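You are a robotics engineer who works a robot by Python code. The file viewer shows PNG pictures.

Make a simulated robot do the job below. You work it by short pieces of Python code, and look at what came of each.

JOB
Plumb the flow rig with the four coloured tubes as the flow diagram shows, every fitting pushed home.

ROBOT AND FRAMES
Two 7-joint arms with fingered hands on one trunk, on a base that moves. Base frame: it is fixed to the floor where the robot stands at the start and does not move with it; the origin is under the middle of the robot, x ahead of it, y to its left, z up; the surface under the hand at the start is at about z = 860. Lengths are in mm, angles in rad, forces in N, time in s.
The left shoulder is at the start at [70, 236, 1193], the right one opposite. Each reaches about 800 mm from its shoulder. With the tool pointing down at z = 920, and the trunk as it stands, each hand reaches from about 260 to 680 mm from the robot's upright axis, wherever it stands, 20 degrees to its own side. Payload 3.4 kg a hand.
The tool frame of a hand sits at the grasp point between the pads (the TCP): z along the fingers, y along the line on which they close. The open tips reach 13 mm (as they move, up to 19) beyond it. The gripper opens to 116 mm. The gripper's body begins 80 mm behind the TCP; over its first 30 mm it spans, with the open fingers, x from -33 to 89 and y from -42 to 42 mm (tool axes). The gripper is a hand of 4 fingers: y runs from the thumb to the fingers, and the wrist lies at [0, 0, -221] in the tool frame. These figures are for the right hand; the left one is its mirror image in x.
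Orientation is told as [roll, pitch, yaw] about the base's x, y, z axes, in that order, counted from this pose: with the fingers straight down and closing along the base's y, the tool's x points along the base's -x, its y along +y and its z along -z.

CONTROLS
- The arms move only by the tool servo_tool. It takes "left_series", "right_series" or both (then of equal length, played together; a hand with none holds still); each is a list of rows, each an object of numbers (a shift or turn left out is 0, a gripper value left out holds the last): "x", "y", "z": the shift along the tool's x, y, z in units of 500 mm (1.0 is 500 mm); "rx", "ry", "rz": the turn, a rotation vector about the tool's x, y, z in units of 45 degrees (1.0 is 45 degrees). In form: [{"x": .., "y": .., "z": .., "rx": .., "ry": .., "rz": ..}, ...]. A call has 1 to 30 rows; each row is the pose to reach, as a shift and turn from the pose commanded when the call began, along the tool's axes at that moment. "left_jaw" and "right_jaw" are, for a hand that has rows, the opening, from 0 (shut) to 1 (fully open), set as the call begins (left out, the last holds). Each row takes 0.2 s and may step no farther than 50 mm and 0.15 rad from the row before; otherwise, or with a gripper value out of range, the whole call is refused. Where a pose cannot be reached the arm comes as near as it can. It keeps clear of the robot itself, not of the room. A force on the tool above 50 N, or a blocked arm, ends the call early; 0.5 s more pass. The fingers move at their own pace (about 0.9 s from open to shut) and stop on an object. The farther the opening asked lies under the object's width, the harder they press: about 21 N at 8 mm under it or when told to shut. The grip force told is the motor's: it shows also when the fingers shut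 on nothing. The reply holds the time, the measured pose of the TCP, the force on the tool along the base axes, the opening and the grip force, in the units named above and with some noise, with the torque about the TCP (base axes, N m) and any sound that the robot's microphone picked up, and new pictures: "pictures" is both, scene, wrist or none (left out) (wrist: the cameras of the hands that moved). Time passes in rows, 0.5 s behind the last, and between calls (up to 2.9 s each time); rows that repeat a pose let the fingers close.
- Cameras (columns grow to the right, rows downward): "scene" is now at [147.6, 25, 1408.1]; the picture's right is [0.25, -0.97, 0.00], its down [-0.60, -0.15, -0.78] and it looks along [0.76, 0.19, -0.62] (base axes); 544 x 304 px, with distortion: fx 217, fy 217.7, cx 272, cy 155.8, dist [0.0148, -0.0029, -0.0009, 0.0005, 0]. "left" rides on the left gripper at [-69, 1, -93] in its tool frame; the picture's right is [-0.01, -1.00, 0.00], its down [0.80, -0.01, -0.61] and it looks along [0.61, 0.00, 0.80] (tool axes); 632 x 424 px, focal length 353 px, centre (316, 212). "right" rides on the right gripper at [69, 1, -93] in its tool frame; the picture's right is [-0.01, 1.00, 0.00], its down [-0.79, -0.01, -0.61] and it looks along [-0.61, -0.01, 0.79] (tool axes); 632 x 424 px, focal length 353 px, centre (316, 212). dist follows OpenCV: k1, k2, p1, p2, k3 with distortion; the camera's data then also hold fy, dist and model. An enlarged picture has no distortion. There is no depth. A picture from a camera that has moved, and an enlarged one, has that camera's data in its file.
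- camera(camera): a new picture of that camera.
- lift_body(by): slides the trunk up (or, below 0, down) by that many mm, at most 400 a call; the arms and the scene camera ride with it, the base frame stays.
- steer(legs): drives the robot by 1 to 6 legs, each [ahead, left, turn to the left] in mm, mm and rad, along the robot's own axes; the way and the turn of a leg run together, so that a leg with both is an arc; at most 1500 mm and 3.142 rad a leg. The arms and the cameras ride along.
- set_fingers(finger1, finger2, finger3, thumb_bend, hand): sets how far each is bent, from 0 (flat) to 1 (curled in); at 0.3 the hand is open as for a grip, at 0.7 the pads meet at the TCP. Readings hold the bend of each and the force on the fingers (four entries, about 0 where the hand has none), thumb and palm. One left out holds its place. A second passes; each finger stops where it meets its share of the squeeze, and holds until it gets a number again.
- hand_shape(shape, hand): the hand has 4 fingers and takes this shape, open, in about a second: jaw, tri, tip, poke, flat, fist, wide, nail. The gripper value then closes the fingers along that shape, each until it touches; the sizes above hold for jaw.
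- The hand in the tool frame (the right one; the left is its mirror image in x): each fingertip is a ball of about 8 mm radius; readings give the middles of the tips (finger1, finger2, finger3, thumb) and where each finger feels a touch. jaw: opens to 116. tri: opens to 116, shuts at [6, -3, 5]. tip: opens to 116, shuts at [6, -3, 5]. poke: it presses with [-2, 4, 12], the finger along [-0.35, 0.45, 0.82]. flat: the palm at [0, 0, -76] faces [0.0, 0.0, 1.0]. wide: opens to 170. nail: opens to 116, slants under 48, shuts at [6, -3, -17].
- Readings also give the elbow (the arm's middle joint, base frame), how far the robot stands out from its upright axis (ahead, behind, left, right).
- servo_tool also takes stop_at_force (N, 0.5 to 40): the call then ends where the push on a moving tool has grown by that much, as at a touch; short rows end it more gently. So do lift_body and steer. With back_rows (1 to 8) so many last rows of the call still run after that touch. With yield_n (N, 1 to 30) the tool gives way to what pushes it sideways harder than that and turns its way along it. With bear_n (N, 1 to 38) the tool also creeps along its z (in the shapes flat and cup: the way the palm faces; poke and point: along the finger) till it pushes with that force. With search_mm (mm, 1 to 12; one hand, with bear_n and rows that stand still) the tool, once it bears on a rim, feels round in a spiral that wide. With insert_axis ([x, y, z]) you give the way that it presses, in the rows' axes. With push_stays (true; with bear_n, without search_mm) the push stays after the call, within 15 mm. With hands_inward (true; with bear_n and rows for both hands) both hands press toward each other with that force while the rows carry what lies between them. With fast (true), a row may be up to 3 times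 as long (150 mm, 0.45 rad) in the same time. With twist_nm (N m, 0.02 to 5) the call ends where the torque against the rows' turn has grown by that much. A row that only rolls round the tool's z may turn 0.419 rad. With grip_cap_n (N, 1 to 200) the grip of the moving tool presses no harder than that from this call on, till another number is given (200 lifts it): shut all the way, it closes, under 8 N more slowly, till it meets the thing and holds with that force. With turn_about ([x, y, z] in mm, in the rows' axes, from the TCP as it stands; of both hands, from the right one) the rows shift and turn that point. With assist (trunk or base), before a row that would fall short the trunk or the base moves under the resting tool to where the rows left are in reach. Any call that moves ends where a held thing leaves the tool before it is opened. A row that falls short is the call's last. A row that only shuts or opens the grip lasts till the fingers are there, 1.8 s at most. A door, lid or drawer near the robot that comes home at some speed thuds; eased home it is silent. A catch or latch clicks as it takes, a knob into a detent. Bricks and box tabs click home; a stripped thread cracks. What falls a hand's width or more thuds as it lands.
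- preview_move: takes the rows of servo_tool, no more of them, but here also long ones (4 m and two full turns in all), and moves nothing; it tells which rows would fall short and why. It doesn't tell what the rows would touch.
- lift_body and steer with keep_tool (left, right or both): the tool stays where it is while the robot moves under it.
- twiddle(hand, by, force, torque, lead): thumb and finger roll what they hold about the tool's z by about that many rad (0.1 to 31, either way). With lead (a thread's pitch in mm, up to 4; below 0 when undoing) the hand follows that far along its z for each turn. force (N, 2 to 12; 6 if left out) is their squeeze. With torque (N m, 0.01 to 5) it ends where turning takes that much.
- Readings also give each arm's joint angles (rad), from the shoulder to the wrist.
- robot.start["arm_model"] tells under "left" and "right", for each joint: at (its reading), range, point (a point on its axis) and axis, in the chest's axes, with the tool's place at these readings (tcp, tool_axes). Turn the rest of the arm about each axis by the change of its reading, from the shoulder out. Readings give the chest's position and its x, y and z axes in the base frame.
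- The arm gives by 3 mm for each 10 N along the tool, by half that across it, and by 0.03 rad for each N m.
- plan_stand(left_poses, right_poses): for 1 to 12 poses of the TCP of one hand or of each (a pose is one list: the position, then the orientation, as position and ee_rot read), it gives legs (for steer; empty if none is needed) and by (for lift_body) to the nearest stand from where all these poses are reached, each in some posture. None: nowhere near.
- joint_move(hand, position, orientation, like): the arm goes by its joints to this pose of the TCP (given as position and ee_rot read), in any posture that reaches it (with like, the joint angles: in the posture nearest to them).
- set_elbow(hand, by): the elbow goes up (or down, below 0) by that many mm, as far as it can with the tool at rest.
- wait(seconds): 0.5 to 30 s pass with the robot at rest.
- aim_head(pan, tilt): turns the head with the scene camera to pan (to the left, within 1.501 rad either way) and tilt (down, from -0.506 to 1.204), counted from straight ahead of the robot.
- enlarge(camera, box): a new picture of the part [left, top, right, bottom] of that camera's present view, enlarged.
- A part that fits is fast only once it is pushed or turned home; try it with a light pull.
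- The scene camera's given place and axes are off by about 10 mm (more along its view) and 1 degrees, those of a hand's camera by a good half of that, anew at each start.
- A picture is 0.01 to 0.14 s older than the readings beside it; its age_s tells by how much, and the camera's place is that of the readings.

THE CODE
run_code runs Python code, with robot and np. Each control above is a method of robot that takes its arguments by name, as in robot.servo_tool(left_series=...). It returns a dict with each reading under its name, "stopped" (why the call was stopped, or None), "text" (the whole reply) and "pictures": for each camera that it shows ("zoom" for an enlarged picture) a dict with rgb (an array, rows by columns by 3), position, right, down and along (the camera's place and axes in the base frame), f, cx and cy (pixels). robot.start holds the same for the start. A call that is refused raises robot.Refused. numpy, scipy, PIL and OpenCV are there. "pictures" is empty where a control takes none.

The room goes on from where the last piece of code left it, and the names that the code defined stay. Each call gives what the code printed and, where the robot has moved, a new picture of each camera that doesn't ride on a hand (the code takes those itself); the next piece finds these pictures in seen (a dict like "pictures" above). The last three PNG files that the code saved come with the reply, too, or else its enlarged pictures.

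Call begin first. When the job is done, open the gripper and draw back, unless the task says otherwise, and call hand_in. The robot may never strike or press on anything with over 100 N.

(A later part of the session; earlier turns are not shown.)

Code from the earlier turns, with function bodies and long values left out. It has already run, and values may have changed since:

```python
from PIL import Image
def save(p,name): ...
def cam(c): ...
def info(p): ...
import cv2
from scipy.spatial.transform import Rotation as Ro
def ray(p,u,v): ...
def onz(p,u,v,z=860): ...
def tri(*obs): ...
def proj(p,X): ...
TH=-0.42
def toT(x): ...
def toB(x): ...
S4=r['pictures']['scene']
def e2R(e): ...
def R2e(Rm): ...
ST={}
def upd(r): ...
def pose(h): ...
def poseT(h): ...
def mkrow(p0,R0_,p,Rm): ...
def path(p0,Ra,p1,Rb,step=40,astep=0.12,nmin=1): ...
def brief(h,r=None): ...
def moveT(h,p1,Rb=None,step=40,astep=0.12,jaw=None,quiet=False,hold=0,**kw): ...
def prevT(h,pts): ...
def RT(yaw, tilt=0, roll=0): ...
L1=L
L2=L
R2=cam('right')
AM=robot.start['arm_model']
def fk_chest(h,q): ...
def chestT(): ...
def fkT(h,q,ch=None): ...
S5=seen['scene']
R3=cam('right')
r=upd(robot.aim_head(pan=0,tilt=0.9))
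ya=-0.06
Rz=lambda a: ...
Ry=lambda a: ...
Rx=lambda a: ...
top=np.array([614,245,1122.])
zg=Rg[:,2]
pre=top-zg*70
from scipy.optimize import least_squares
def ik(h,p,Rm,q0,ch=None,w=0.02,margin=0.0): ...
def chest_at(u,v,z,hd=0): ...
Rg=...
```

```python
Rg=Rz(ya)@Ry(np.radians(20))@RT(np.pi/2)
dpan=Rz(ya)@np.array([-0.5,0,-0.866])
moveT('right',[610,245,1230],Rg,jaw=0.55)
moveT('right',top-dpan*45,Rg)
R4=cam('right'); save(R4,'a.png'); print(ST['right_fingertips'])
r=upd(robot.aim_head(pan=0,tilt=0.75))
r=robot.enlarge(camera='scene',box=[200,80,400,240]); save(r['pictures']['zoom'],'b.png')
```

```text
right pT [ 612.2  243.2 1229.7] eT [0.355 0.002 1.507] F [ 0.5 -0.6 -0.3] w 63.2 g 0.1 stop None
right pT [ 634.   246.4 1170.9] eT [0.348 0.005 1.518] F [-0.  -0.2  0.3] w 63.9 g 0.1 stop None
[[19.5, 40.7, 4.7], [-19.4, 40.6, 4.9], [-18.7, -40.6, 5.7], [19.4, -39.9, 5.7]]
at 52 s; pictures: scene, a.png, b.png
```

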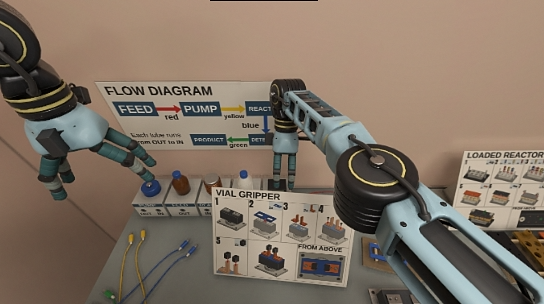

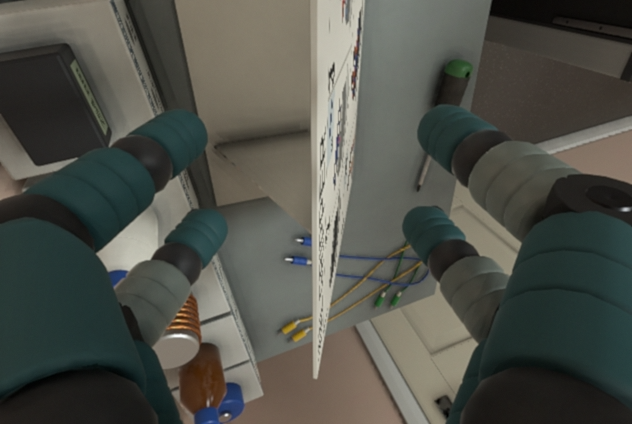

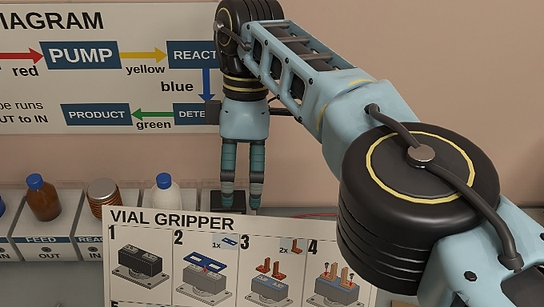

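```python
def extra(r):
    for l in r['text'].split('\n'):
        k=l.split(':')[0]
        if k not in r and k not in ('robot x, y, heading',): print('  >>',l)
r=moveT('right',top+dpan*40,Rg,step=20,stop_at_force=4); extra(r); print(r['text'])
R5=cam('right'); save(R5,'a.png')
```

```text
right pT [ 590.3  245.  1087.1] eT [0.349 0.006 1.509] F [ 0.   0.2 -0.5] w 63.9 g 0.0 stop None
time: 56.3
left_position: [672.1, 315.3, 1340.9]
left_ee_rot: [-0.002, -0.003, -0.113]
left_contact_force: [0.0, -0.3, -1.5]
left_torque: [-0.01, 0.01, 0.0]
left_gripper_width: 116.0
left_grasp_force: 0.1
left_shape: jaw
left_bend: [0.3, 0.3, 0.3, 0.3]
left_finger forces: [0.0, 0.1, 0.1, 0.0, 0.1, 0.1]
left_fingertips: [[-19.0, 65.4, 4.9], [20.0, 65.6, 5.4], [19.9, -66.0, 5.7], [-18.6, -65.1, 5.6]]
left_joint angles: [-0.656, 1.983, 1.058, 2.023, -1.124, 1.728, -0.452]
left_elbow: [545.3, 591.6, 1499.7]
right_position: [638.9, -17.0, 1087.1]
right_ee_rot: [0.349, 0.006, 1.089]
right_contact_force: [0.1, 0.2, -0.5]
right_torque: [0.02, -0.04, -0.02]
right_gripper_width: 63.9
right_grasp_force: 0.0
right_shape: jaw
right_bend: [0.48, 0.48, 0.48, 0.48]
right_finger forces: [0.1, 0.1, 0.0, 0.0, 0.0, 0.0]
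right_fingertips: [[19.5, 40.7, 4.7], [-19.4, 40.6, 4.9], [-18.7, -40.6, 5.7], [19.4, -39.9, 5.7]]
right_joint angles: [1.466, 0.073, -1.805, 0.857, -1.239, 1.559, 0.808]
right_elbow: [415.4, -127.6, 1372.0]
right joints allow a turn about the tool's z of: [2.269, -3.665]
trunk travel left (down, up): [-917.0, 23.0]
robot x, y, heading: [197.4, 222.1, -0.426]
stands out: [634.0, 263.0, 551.0, 300.0]
chest position: [203.3, 222.0, 1405.0]
chest axes: [[0.9113, -0.4117, -0.0029], [0.4117, 0.9113, -0.0012], [0.0031, -0.0001, 1.0]]
head pan, tilt: [0.002, 0.75]
at 56 s; pictures: scene, a.png
```

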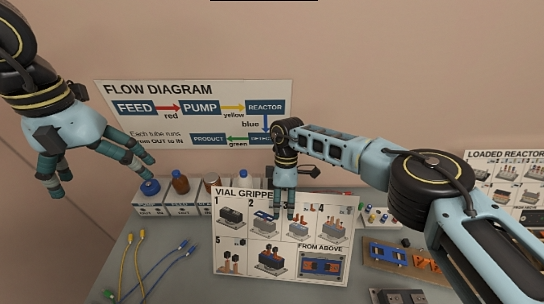

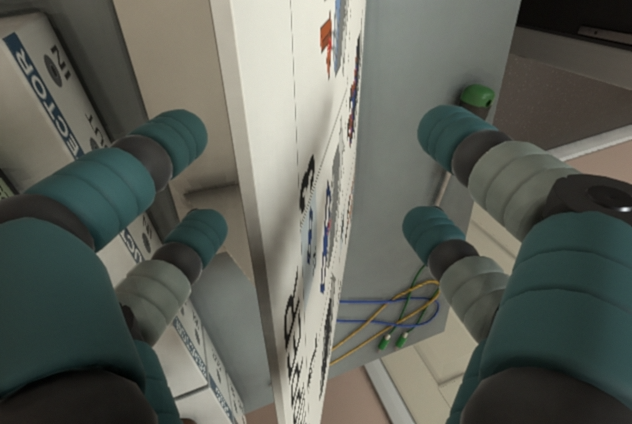

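```python
def jaw(h,v,n=1,**kw):
    r=upd(robot.servo_tool(**{h+'_series':[dict(x=0)]*n,h+'_jaw':v},**kw)); brief(h,r); return r
moveT('right',[595.5,245,1085],Rg)
r=jaw('right',0.0,n=5); print(ST['right_finger forces'],ST['right_fingertips'],ST['right_torque'])
R6=cam('right'); save(R6,'a.png')
EZ_grip=poseT('right')
p,Rm=poseT('right')
r=moveT('right',p+[0,0,8],Rm,step=2,stop_at_force=10); print(ST['right_torque']); extra(r)
R7=cam('right'); save(R7,'b.png')
```

```text
right pT [ 596.6  244.6 1084. ] eT [ 0.348 -0.002  1.51 ] F [-0.3 -0.3  0.3] w 63.9 g 0.0 stop None
right pT [ 596.1  244.2 1084.1] eT [ 0.351 -0.004  1.509] F [-0.2  0.5 -0.6] w 1.4 g 21.0 stop None
[18.5, 18.5, 18.3, 0.0, 18.9, 0.0] [[19.0, 7.1, 4.6], [-19.1, 7.4, 4.6], [-19.4, -5.7, 3.6], [18.8, -6.0, 2.9]] [0.03, 0.05, -0.01]
right pT [ 598.   244.2 1091.7] eT [ 0.35  -0.004  1.51 ] F [-1.   0.4 -1.5] w 1.7 g 21.1 stop None
[0.02, -0.01, 0.04]
at 61 s; pictures: scene, a.png, b.png
```

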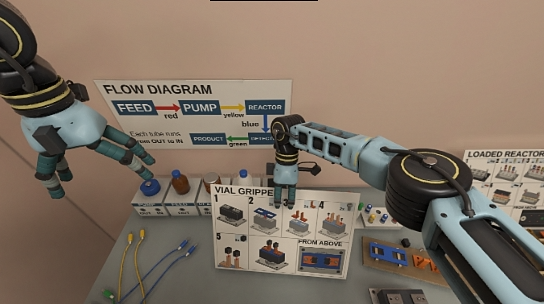

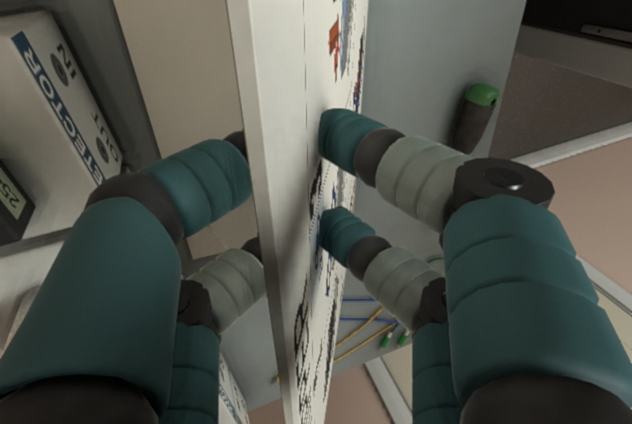

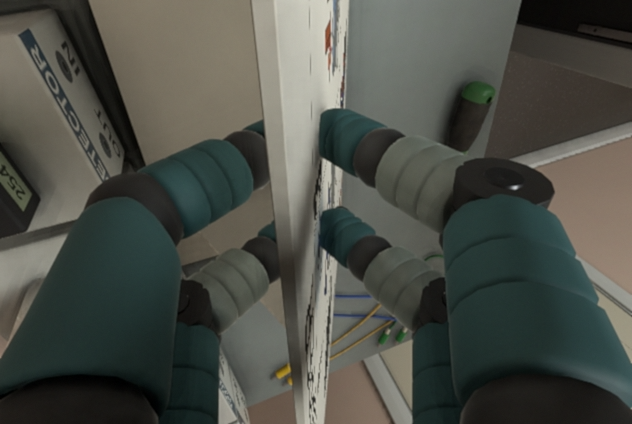

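```python
p,Rm=poseT('right')
r=moveT('right',p+[-20,0,25],Rg,step=4,stop_at_force=10); print(ST['right_torque']); extra(r)
r=upd(robot.wait(seconds=1.5)); brief('right'); print(ST['right_torque'])
R7=cam('right'); save(R7,'b.png')
prevT('left',[([480,640,1200],RT(np.pi/2))])
```

```text
right pT [ 577.9  244.8 1119. ] eT [ 0.345 -0.001  1.51 ] F [ 0.7  0.4 -2.4] w 1.7 g 20.9 stop None
[-0.01, -0.03, 0.0]
right pT [ 577.9  244.8 1118.9] eT [ 0.345 -0.001  1.51 ] F [ 0.4 -0.4 -2.7] w 1.7 g 21.0 stop None
[0.0, -0.02, 0.02]
every row is in reach
left fingertips at the last pose, as now bent (base frame): [[645.0, 433.0, 1194.0], [630.0, 398.0, 1194.0], [750.0, 344.0, 1195.0], [766.0, 379.0, 1195.0]]
at 65 s; pictures: scene, b.png
```

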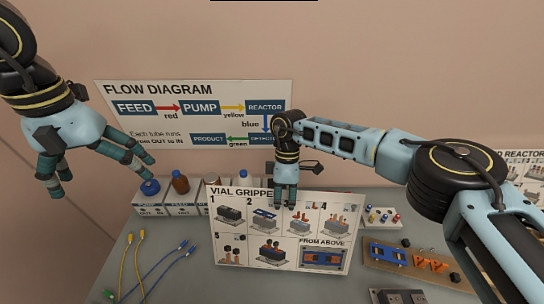

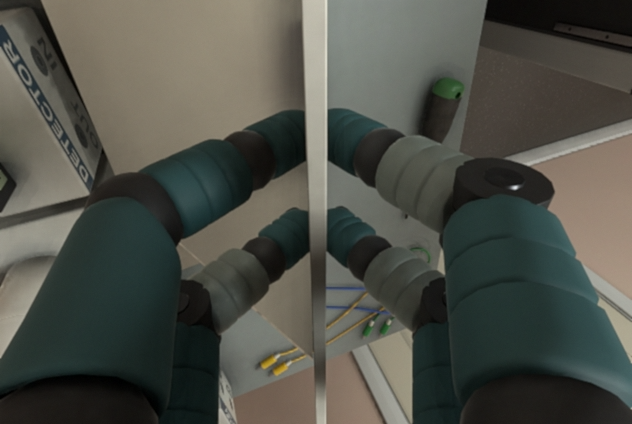

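```python
S=seen['scene']
r=moveT('right',[520,245,1150],Rg,step=8)
r=moveT('right',[480,245,1230],Rg,step=12)
for n,(p,uv) in dict(rackA=(R3,(296,7)),rackB=(R3,(233,8)),tray=(R3,(452,1))).items(): print(n,toT(onz(p,*uv,865)))
for n,uv in dict(trayFL=(407,125),trayBL=(410,101),servoFL=(416,166),servoBL=(411,140),sdR=(319,171),sdL=(260,164)).items(): print(n,toT(onz(S5,*uv,865)))
R8=cam('right'); save(R8,'b.png')
```

```text
right pT [ 519.9  243.9 1149.1] eT [ 0.352 -0.002  1.511] F [ 1.  -0.2 -2.2] w 1.3 g 20.9 stop None
right pT [ 476.2  244.9 1228.9] eT [ 0.349 -0.002  1.509] F [ 0.8 -0.2 -3.2] w 1.3 g 20.3 stop None
rackA [643.44  -18.326 865.   ]
rackB [725.1   -17.886 865.   ]
tray [443.294 -23.345 865.   ]
trayFL [511.089 -25.357 865.   ]
trayBL [615.868 -61.156 865.   ]
servoFL [351.188 -18.901 865.   ]
servoBL [449.807 -25.471 865.   ]
sdR [337.148 316.719 865.   ]
sdL [364.926 520.023 865.   ]
at 70 s; pictures: scene, b.png
```

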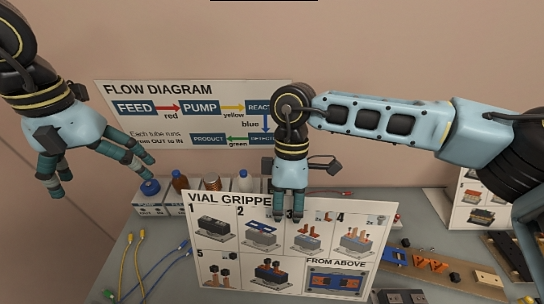

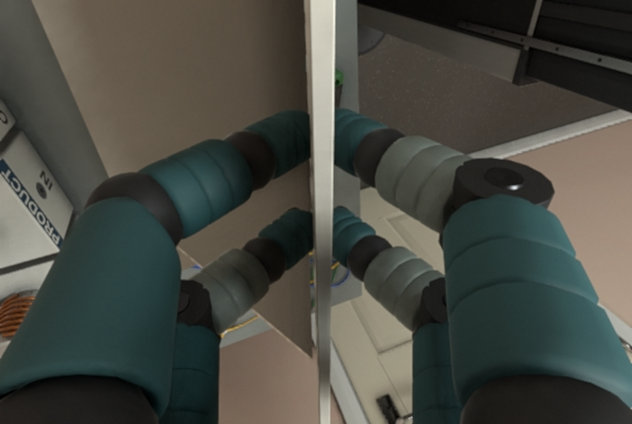

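```python
def base(): 
    b=ST['robot x, y, heading']; x=toT([b[0],b[1],0]); print('base',np.round(x[:2],1),round(b[2]-TH,3),'chest z',ST['chest position'][2]); return x
r=upd(robot.steer(legs=[[-80,0,0]])); base(); brief('right',r)
Rp=Rz(-np.pi/2)@Ry(np.radians(20))@RT(np.pi/2)
prevT('right',[([420,180,1220],Rz(-0.8)@Ry(np.radians(20))@RT(np.pi/2)),([410,110,1200],Rp),([410,110,1104],Rp),([410,75,1084],Rp)])
r=moveT('right',[415,120,1200],Rp,step=10,astep=0.05)
R8=cam('right'); save(R8,'b.png')
r=upd(robot.aim_head(pan=-0.2,tilt=0.95))
```

```text
base [ 15.4 281.9] -0.006 chest z 1406.3
right pT [ 401.9  246.2 1228. ] eT [0.35  0.001 1.51 ] F [ 0.3 -0.1 -2.7] w 1.3 g 21.4 stop None
every row is in reach
right fingertips at the last pose, as now bent (base frame): [[388.0, -82.0, 1083.0], [423.0, -98.0, 1083.0], [418.0, -108.0, 1080.0], [383.0, -94.0, 1080.0]]
right pT [ 410.9  121.  1200.2] eT [0.349 0.001 0.003] F [ 0.3 -0.3 -2.8] w 1.0 g 21.4 stop None
at 81 s; pictures: scene, b.png
```

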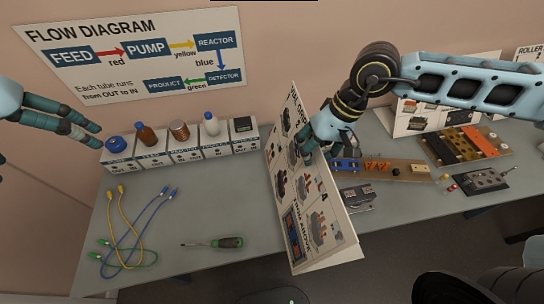

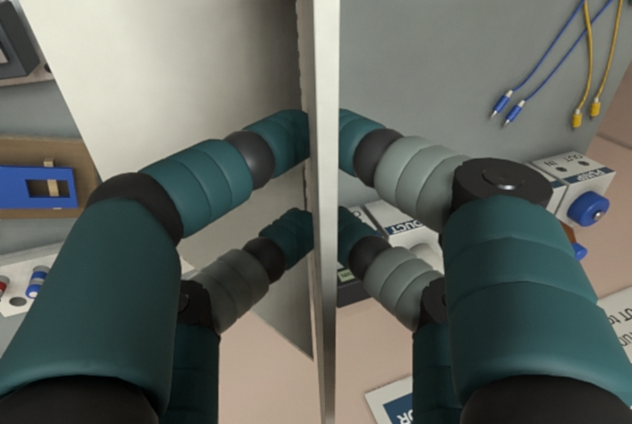

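```python
r=moveT('right',[412,120,1120],Rp,step=10,stop_at_force=3)
R8=cam('right'); save(R8,'a.png')
for a in (20,23,26,28,30):
    an=np.radians(a)
    r=moveT('right',[412,209-259*np.sin(an),860+259*np.cos(an)],Rp,step=4,stop_at_force=5)
    if r['stopped']: break
r=upd(robot.wait(seconds=1)); brief('right')
R8=cam('right'); save(R8,'b.png')
```

```text
right pT [ 413.   118.6 1121.4] eT [0.347 0.    0.004] F [-0.  -0.2 -2.6] w 1.1 g 21.0 stop None
right pT [ 412.7  120.6 1105.8] eT [ 0.346 -0.001 -0.006] F [ 0.1 -0.2 -1.3] w 1.1 g 21.0 stop stopped in row 5 (right hand): the force on the tool changed by as much as was asked; the commanded pose now lies on the row's line, as far along as the tool got
right pT [ 412.6  120.6 1106. ] eT [ 0.346 -0.001 -0.006] F [-0.3 -0.8 -1.8] w 1.1 g 21.0 stop None
at 87 s; pictures: scene, a.png, b.png
```

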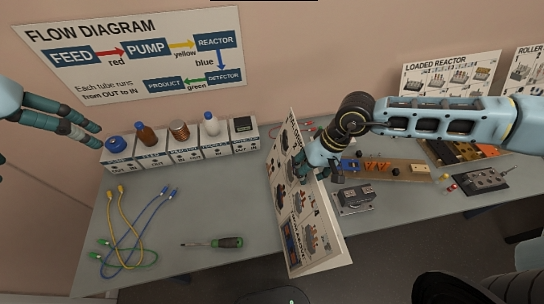

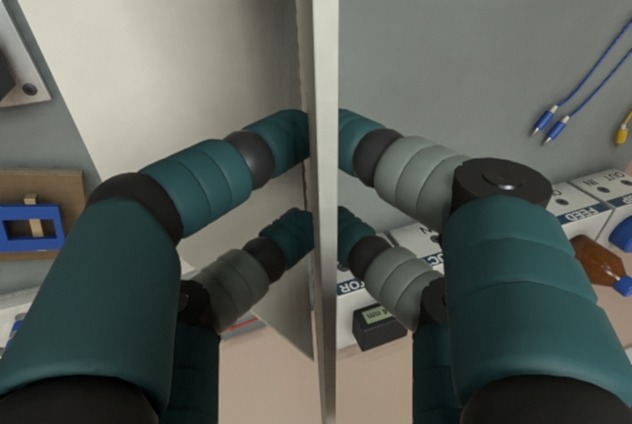

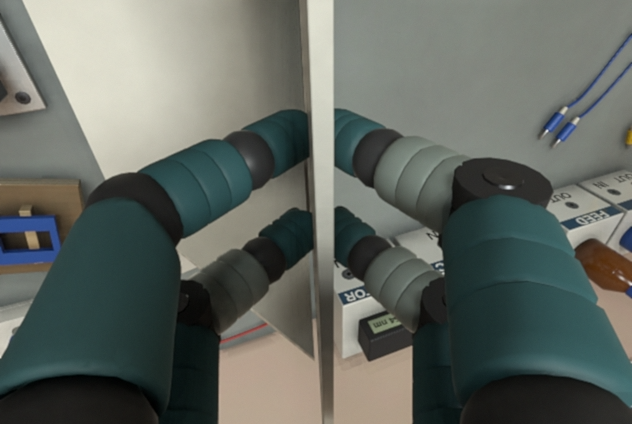

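```python
for a in (22.5,25,27.5,29.5):
    an=np.radians(a)
    r=moveT('right',[412,210-261*np.sin(an),860+261*np.cos(an)],Rp,step=4,stop_at_force=6)
    if r['stopped']: break
r=upd(robot.wait(seconds=1)); brief('right')
R8=cam('right'); save(R8,'b.png')
```

```text
right pT [ 411.1  110.3 1102. ] eT [0.359 0.    0.002] F [ 0.2  0.2 -0.3] w 1.1 g 21.4 stop None
right pT [ 411.9   98.  1096. ] eT [ 0.344  0.001 -0.003] F [-0.5 -1.4  1.1] w 1.5 g 20.9 stop None
right pT [ 411.8   90.3 1091.6] eT [ 0.356 -0.001  0.003] F [ 1.  -0.2 -0.8] w 1.5 g 21.2 stop None
right pT [ 412.6   81.1 1085.8] eT [ 0.343 -0.003 -0.003] F [ 0.7 -0.4  0.2] w 1.4 g 21.1 stop None
right pT [ 412.5   81.1 1085.8] eT [ 0.341 -0.003 -0.003] F [ 0.5 -0.8 -1.2] w 1.4 g 20.9 stop None
at 93 s; pictures: scene, b.png
```

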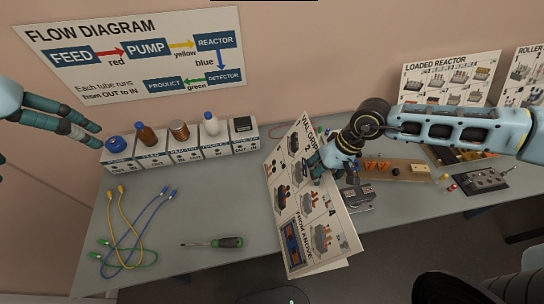

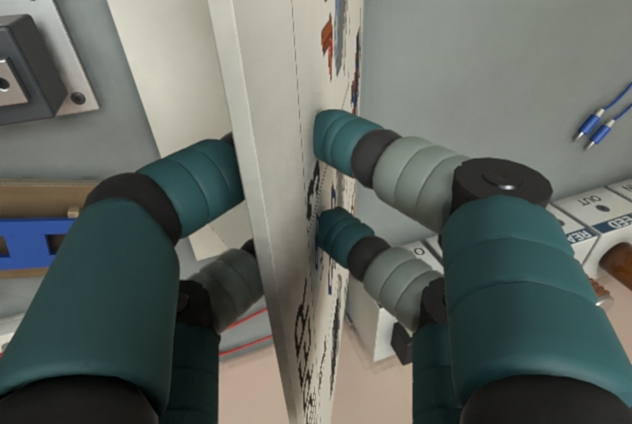

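```python
EZ_park=poseT('right')
r=jaw('right',0.55,n=4)
R8=cam('right'); save(R8,'a.png')
p,Rm=poseT('right')
dpark=np.array([0,0.5,-0.866])
r=moveT('right',p-dpark*100,Rp,step=15,stop_at_force=4)
R8=cam('right'); save(R8,'b.png')
r=moveT('right',[430,120,1290],RT(0))
r=upd(robot.aim_head(pan=0.2,tilt=0.9))
r=robot.enlarge(camera='scene',box=[170,100,370,210]); save(r['pictures']['zoom'],'c.png')
```

```text
right pT [ 412.7   81.4 1085.3] eT [ 0.341 -0.001 -0.003] F [ 0.4  0.4 -0.4] w 62.8 g 0.0 stop None
right pT [ 411.7   31.8 1172. ] eT [ 0.351 -0.003 -0.003] F [-0.9 -0.5  0.2] w 62.8 g 0.0 stop None
right pT [ 432.3  121.2 1288.8] eT [ 0.    -0.003  0.   ] F [-0.6  0.5 -0.2] w 63.2 g 0.0 stop None
at 102 s; pictures: scene, a.png, b.png, c.png
```

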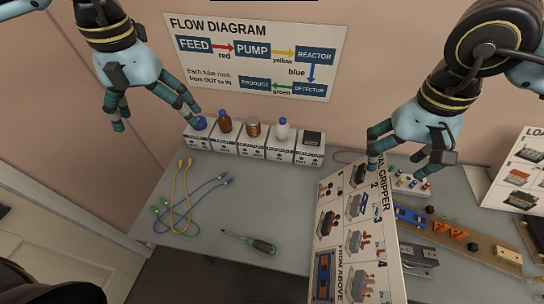

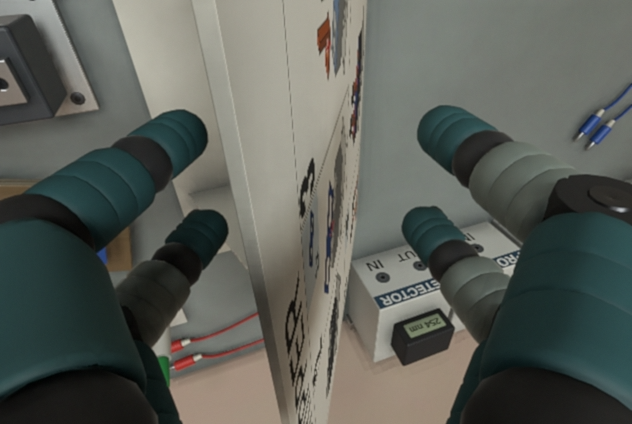

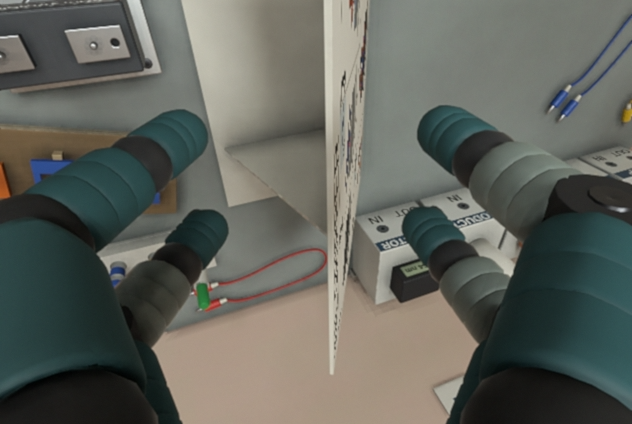

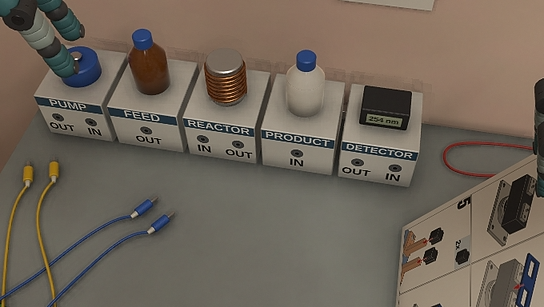

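```python
r=upd(robot.steer(legs=[[0,270,0.006]])); base(); brief('right',r); brief('left')
r=upd(robot.aim_head(pan=0,tilt=0.85))
moveT('right',[440,450,1200],RT(0))
r=upd(robot.hand_shape(shape='tip',hand='right')); print(ST['right_fingertips'],ST['right_bend'])
ims=[]
for v in (0.4,0.2,0.1):
    jaw('right',v,n=3); print(ST['right_fingertips'],ST['right_bend'])
    ims.append(cam('right'))
save(ims[1],'a.png')
r=robot.enlarge(camera='scene',box=[250,50,400,230]); save(r['pictures']['zoom'],'c.png')
```

```text
base [ 13.3 557.7] 0.007 chest z 1411.9
right pT [ 432.7  404.3 1289.5] eT [-0.002 -0.002  0.012] F [0.2 0.4 0.2] w 63.2 g 0.1 stop None
left pT [ 401.   845.6 1339.6] eT [-0.006 -0.003  0.321] F [ 0.7 -0.1  0.3] w 116.0 g 0.0 stop None
right pT [ 440.7  451.2 1200.1] eT [0.    0.001 0.003] F [-0.2  0.5 -0.2] w 63.2 g 0.0 stop None
[[18.7, 64.5, 4.8], [-19.0, 65.3, 5.6], [-18.9, -64.7, 5.3], [17.4, -65.6, 5.2]] [0.31, 0.31, 0.31, 0.3]
right pT [ 440.9  450.9 1199.7] eT [-0.001  0.002 -0.006] F [ 0.  -0.1  0.4] w 45.9 g 0.1 stop None
[[19.1, 30.7, 5.0], [-18.4, 30.9, 4.8], [-19.5, -30.9, 5.6], [19.0, -30.8, 3.5]] [0.54, 0.54, 0.54, 0.54]
right pT [ 440.9  450.9 1199.7] eT [-0.001  0.002 -0.006] F [0.  0.  0.2] w 22.6 g 0.0 stop None
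[[18.2, 18.1, 4.4], [-19.4, 19.3, 5.0], [-18.9, -18.2, 3.8], [19.0, -18.8, 4.7]] [0.63, 0.63, 0.63, 0.62]
right pT [ 440.9  450.9 1199.7] eT [-0.001  0.002 -0.006] F [ 0.4 -0.2  0. ] w 10.9 g 0.1 stop None
[[19.3, 13.6, 4.2], [-19.1, 13.7, 3.8], [-19.1, -12.7, 3.8], [19.7, -13.5, 4.6]] [0.67, 0.67, 0.67, 0.66]
at 112 s; pictures: scene, a.png, c.png
```

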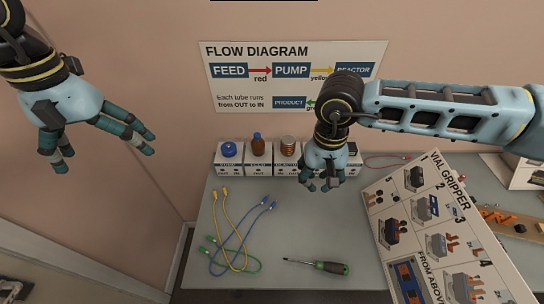

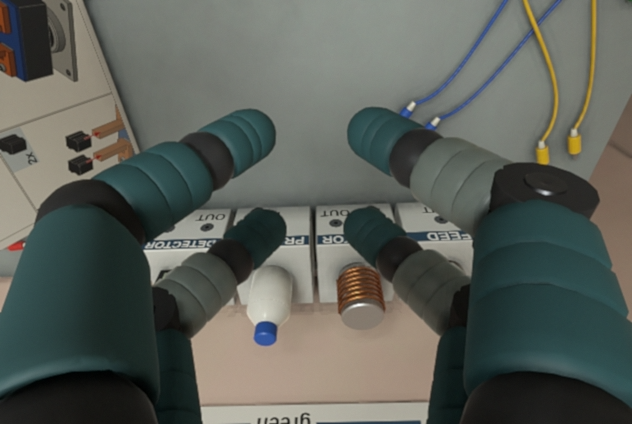

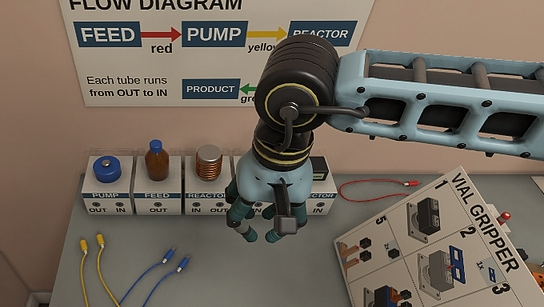

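```python
r=upd(robot.hand_shape(shape='nail',hand='right')); print(ST['right_shape'],ST['right_fingertips'],ST['right_bend'],ST['right_gripper_width'])
ims=[]
for v in (0.4,0.2,0.1,0.0):
    jaw('right',v,n=4); print(ST['right_fingertips'],ST['right_bend'])
    ims.append(cam('right'))
Image.fromarray(np.vstack([np.hstack([ims[0]['rgb'],ims[1]['rgb']]),np.hstack([ims[2]['rgb'],ims[3]['rgb']])])).save('a.png')
r=upd(robot.hand_shape(shape='wide',hand='right')); print(ST['right_fingertips'],ST['right_bend'])
save(cam('right'),'b.png')
print(ST['left_joint angles'],ST['right_joint angles'])
prevT('left',[([420,800,1250],RT(1.5)),([440,760,1200],RT(np.pi-0.01))])
```

```text
nail [[19.5, 64.1, 5.8], [-20.0, 64.1, 5.6], [-18.8, -63.1, 6.4], [18.7, -65.8, 5.5]] [0.32, 0.32, 0.32, 0.3] 115.5
right pT [ 440.9  450.9 1199.7] eT [-0.001  0.002 -0.006] F [0.1 0.9 0.1] w 46.0 g 0.0 stop None
[[19.2, 28.8, -13.8], [-18.5, 28.2, -13.6], [-18.3, -27.6, -14.3], [19.0, -28.4, -14.1]] [0.59, 0.59, 0.59, 0.48]
right pT [ 440.9  450.9 1199.7] eT [-0.001  0.002 -0.006] F [ 0.2 -0.5  0.5] w 22.5 g 0.0 stop None
[[18.8, 19.4, -18.2], [-19.3, 18.9, -17.9], [-18.6, -19.4, -18.1], [18.6, -19.3, -17.3]] [0.67, 0.67, 0.67, 0.48]
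right pT [ 440.9  450.9 1199.7] eT [-0.001  0.002 -0.006] F [-0.9  0.7  0.2] w 11.7 g 0.1 stop None
[[19.1, 15.2, -17.0], [-19.4, 14.3, -17.4], [-19.4, -14.0, -16.9], [18.4, -13.1, -17.2]] [0.72, 0.72, 0.72, 0.48]
right pT [ 440.9  450.9 1199.7] eT [-0.001  0.002 -0.006] F [-0.3  0.3 -0.7] w 0.0 g 21.0 stop None
[[18.1, 5.3, -19.3], [-19.2, 4.9, -18.9], [-18.5, -5.2, -20.1], [18.4, -5.4, -19.7]] [0.77, 0.77, 0.77, 0.55]
[[19.3, 87.1, -7.2], [-18.8, 89.3, -8.8], [-19.2, -90.1, -9.0], [18.7, -89.0, -7.9]] [0.07, 0.03, 0.03, 0.04]
[-0.672, 1.974, 1.056, 2.033, -1.14, 1.716, -0.45] [1.761, 0.682, -1.747, 1.932, -1.454, 1.468, 2.815]
every row is in reach
left fingertips at the last pose, as now bent (base frame): [[668.0, 463.0, 1196.0], [702.0, 447.0, 1196.0], [757.0, 567.0, 1196.0], [723.0, 583.0, 1196.0]]
at 121 s; pictures: scene, a.png, b.png
```

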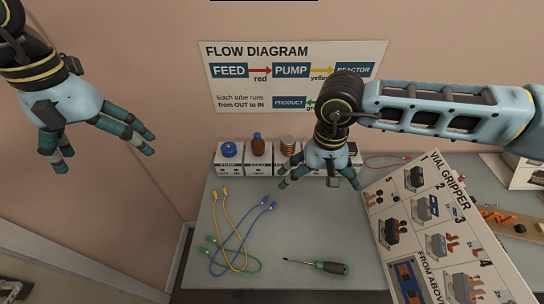

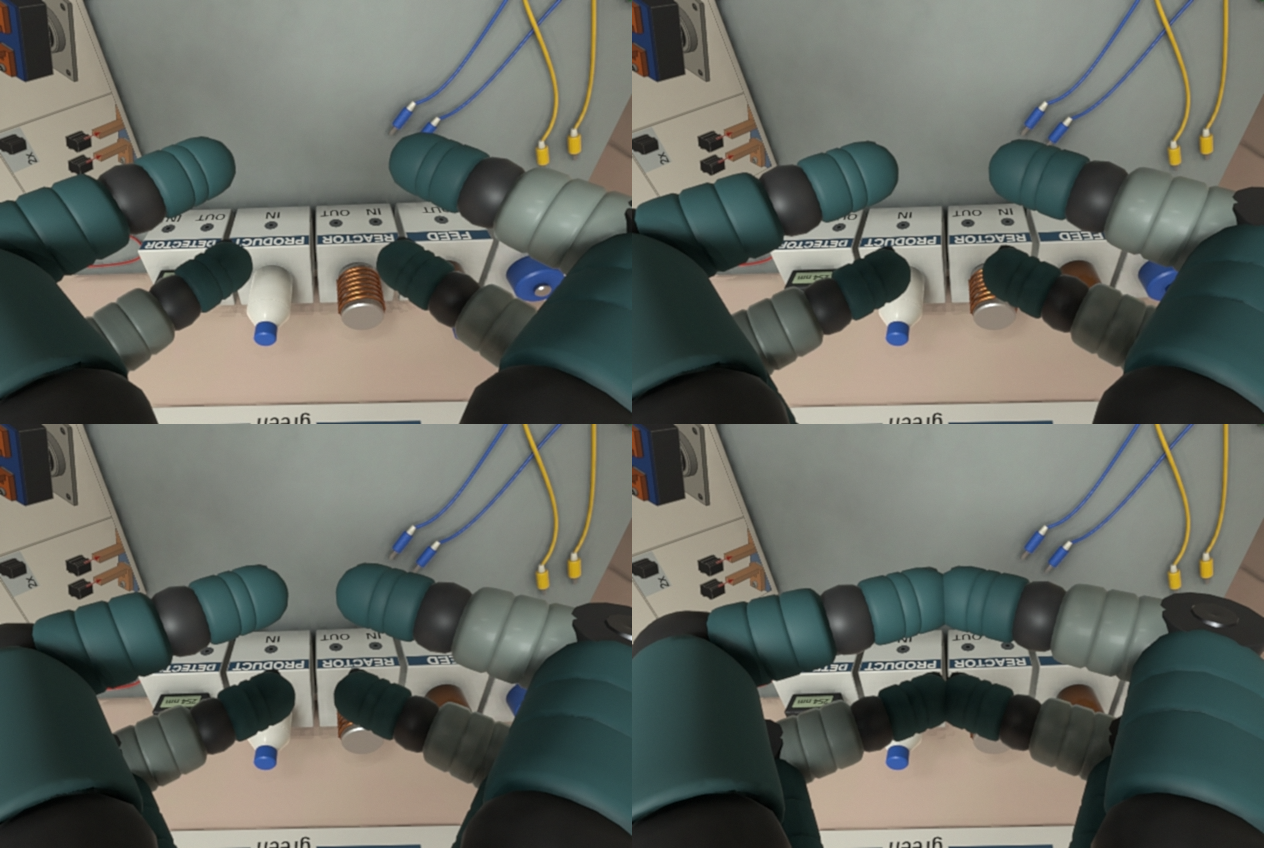

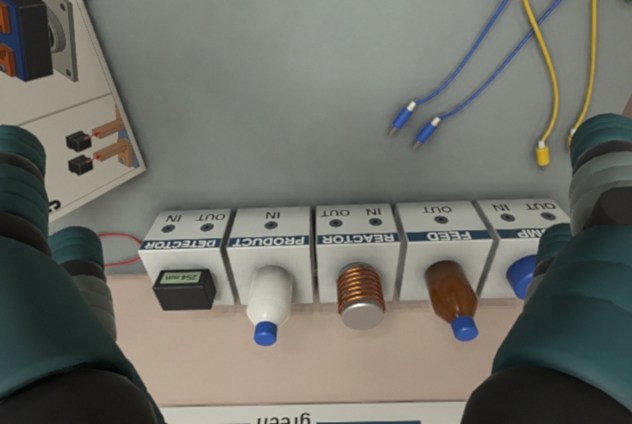

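```python
def RH(h,head=0,tilt=0,roll=0):
    # pin heading 'head'; tilt>0 leans fingertips forward; camera on the near side
    return Rz(head)@Ry(-tilt)@Rx(roll)@RT(0 if h=='right' else np.pi)
def camT(h):
    r=robot.camera(camera=h); p=r['pictures'][h]; p=dict(p); p['hand']=h
    return p
VIEWS={'left':[],'right':[]}
for P,hd,tl,ro in [([520,400,1080],0,0,0),([540,380,980],0.15,0.1,0),([520,520,980],0,0.25,0),([500,620,1000],0.0,0.1,0.15),([520,480,1020],0.6,0.0,0),([450,560,960],0.1,0.4,0),([560,560,1100],0.1,-0.15,-0.1)]:
    r=moveT('right',P,RH('right',hd,tl,ro),hold=2)
    VIEWS['right'].append(camT('right'))
    print(ST['right_joint angles'],toT(ST['right_elbow']))
def sheet(ps,name,cols=2,scale=1.0):
    ims=[np.asarray(p['rgb'] if isinstance(p,dict) else p) for p in ps]
    h=max(i.shape[0] for i in ims);w=max(i.shape[1] for i in ims)
    rows=(len(ims)+cols-1)//cols
    o=np.zeros((rows*h,cols*w,3),np.uint8)
    for k,i in enumerate(ims): o[(k//cols)*h:(k//cols)*h+i.shape[0],(k%cols)*w:(k%cols)*w+i.shape[1]]=i
    if scale!=1: o=cv2.resize(o,None,fx=scale,fy=scale,interpolation=cv2.INTER_AREA if scale<1 else cv2.INTER_CUBIC)
    Image.fromarray(o).save(name)
sheet(VIEWS['right'][:4],'a.png'); sheet(VIEWS['right'][4:],'b.png')
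```

```text
right pT [ 522.   403.1 1079.5] eT [-0.001 -0.001  0.004] F [-0.5  0.8 -0.4] w 169.1 g 0.2 stop None
[1.553, 0.625, -1.876, 1.545, -1.581, 1.253, 2.499] [ 322.731  187.164 1398.5  ]
right pT [536.9 376.4 982.3] eT [ 0.    -0.098  0.151] F [ 0.3  0.6 -0.4] w 169.1 g 0.0 stop None
[1.368, 0.606, -1.939, 1.401, -1.747, 0.995, 2.323] [ 319.018  191.31  1354.4  ]
right pT [519.9 520.8 979.7] eT [ 0.001 -0.252 -0.002] F [-0.   0.5  0.5] w 169.1 g 0.0 stop None
[1.328, 0.272, -1.946, 1.403, -2.03, 1.033, 2.937] [ 344.389  278.208 1334.1  ]
right pT [501.2 619.5 997.7] eT [ 0.151 -0.098  0.   ] F [-0.7 -0.3 -0.6] w 169.1 g 0.0 stop None
[1.274, 0.073, -1.817, 1.185, -1.799, 1.04, 2.773] [ 342.102  331.398 1326.2  ]
right pT [ 518.3  480.8 1020.3] eT [-0.003 -0.001  0.603] F [ 0.7  0.6 -1.2] w 169.1 g 0.1 stop None
[1.379, 0.363, -1.841, 1.335, -1.681, 1.201, 1.993] [ 343.738  256.123 1356.8  ]
right pT [452.  561.2 962.2] eT [ 0.    -0.401  0.099] F [ 0.6  0.2 -0.2] w 169.1 g 0.0 stop None
[0.937, 0.321, -1.665, 1.639, -2.618, 1.269, 3.009] [ 300.655  262.839 1252.2  ]
right pT [ 563.4  559.1 1098.2] eT [-0.101  0.154  0.1  ] F [-0.4 -0.6  0.1] w 169.1 g 0.0 stop None
[1.34, -0.257, -1.36, 0.394, -1.909, 1.648, 2.117] [ 336.599  422.688 1359.1  ]
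at 133 s; pictures: scene, a.png, b.png
```

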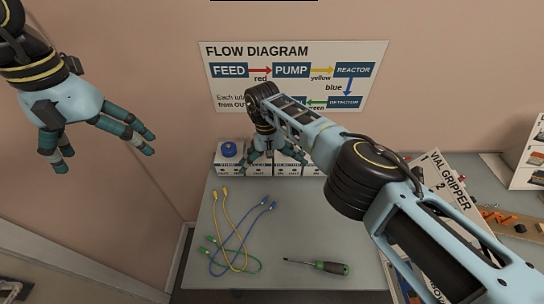

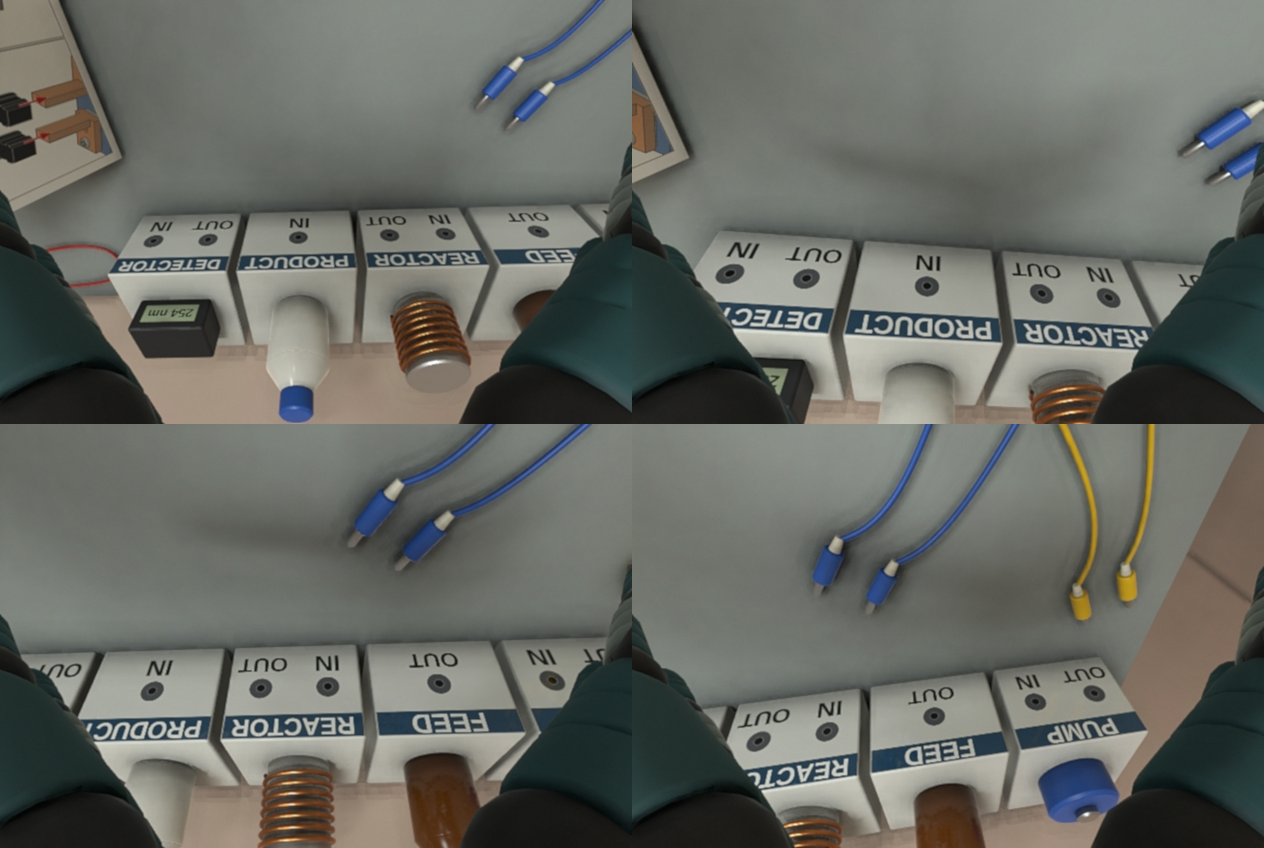

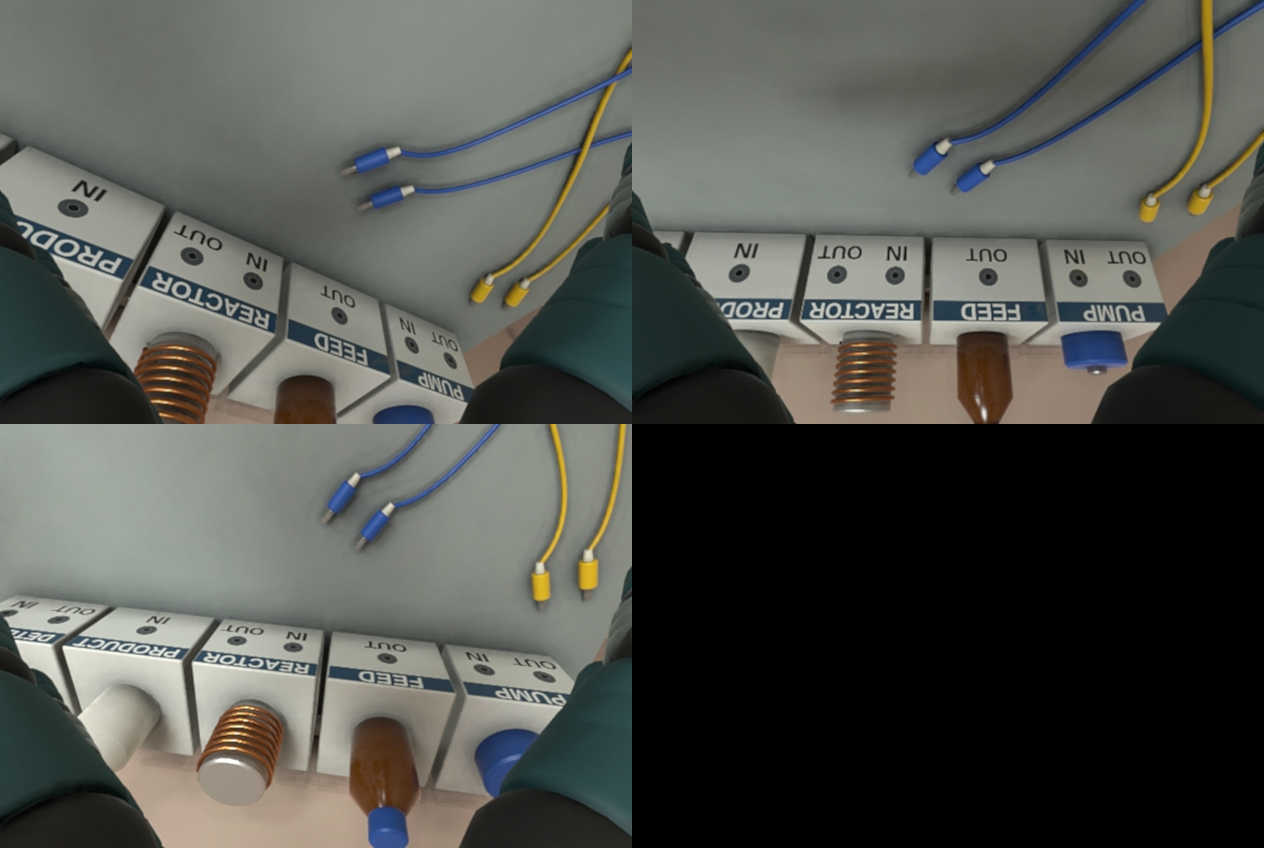

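```python
moveT('right',[400,330,1230],RH('right',0.3))
upd(robot.hand_shape(shape='wide',hand='left'))
moveT('left',[420,800,1230],RT(1.6))
moveT('left',[440,760,1150],RH('left',-0.1))
print(ST['left_joint angles'])
for P,hd,tl,ro in [([520,700,1080],0,0,0),([540,720,980],-0.15,0.1,0),([520,600,980],-0.1,0.25,0),([500,500,1000],-0.2,0.1,-0.15),([520,640,1020],-0.7,0.0,0),([450,600,960],-0.3,0.35,0),([540,560,1100],-0.1,-0.12,0.1)]:
    r=moveT('left',P,RH('left',hd,tl,ro),hold=2)
    VIEWS['left'].append(camT('left'))
    print(ST['left_joint angles'],toT(ST['left_elbow']))
sheet(VIEWS['left'][:4],'a.png'); sheet(VIEWS['left'][4:],'b.png')
```

```text
right pT [ 395.1  328.5 1231.4] eT [ 0.005 -0.007  0.299] F [ 0.1  0.  -0.3] w 169.1 g 0.1 stop None
left pT [ 421.8  801.6 1232.2] eT [0.001 0.002 1.594] F [-0.1  0.8  0.2] w 169.4 g 0.1 stop None
left pT [ 439.4  759.7 1147.7] eT [-0.005  0.001  3.044] F [-0.5 -0.3 -0.3] w 169.4 g 0.0 stop None
[-0.969, 2.403, 0.726, 2.004, -1.309, 1.044, 2.475]
left pT [ 480.2  729.2 1114.8] eT [0.004 0.001 3.094] F [-0.5 -0.3 -0.2] w 169.4 g 0.1 stop None
[-1.161, 2.553, 0.817, 1.775, -1.299, 1.014, 2.494] [ 306.208  932.176 1490.7  ]
left pT [ 479.4  728.4 1113.7] eT [0.006 0.002 3.094] F [ 1.   0.7 -0.9] w 169.4 g 0.1 stop None
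[-1.162, 2.555, 0.815, 1.777, -1.3, 1.009, 2.496] [ 306.208  932.176 1490.7  ]
left pT [ 480.9  727.7 1112.9] eT [0.004 0.01  3.091] F [-0.2  0.8  0. ] w 169.4 g 0.1 stop None
[-1.162, 2.555, 0.81, 1.782, -1.312, 1.0, 2.505] [ 306.208  932.176 1490.7  ]
left pT [ 480.6  727.7 1113.1] eT [0.004 0.01  3.092] F [ 0.4 -0.   0.5] w 169.4 g 0.1 stop None
[-1.162, 2.557, 0.81, 1.782, -1.312, 0.998, 2.506] [ 306.208  932.176 1490.7  ]
left pT [ 480.   727.4 1110.4] eT [0.01  0.017 3.084] F [-0.1 -0.2  0. ] w 169.4 g 0.0 stop None
[-1.162, 2.55, 0.808, 1.792, -1.321, 0.986, 2.505] [ 305.254  931.86  1490.8  ]
left pT [ 479.2  726.2 1109.1] eT [0.01  0.017 3.084] F [ 0.7  0.2 -1.1] w 169.4 g 0.0 stop None
[-1.166, 2.555, 0.806, 1.794, -1.325, 0.981, 2.512] [ 307.269  929.802 1490.6  ]
left pT [ 480.   724.8 1109.9] eT [0.012 0.017 3.084] F [ 0.5 -0.2  0. ] w 169.4 g 0.2 stop None
[-1.164, 2.555, 0.806, 1.796, -1.325, 0.981, 2.513] [ 301.94   928.737 1489.1  ]
at 147 s; pictures: scene, a.png, b.png
```

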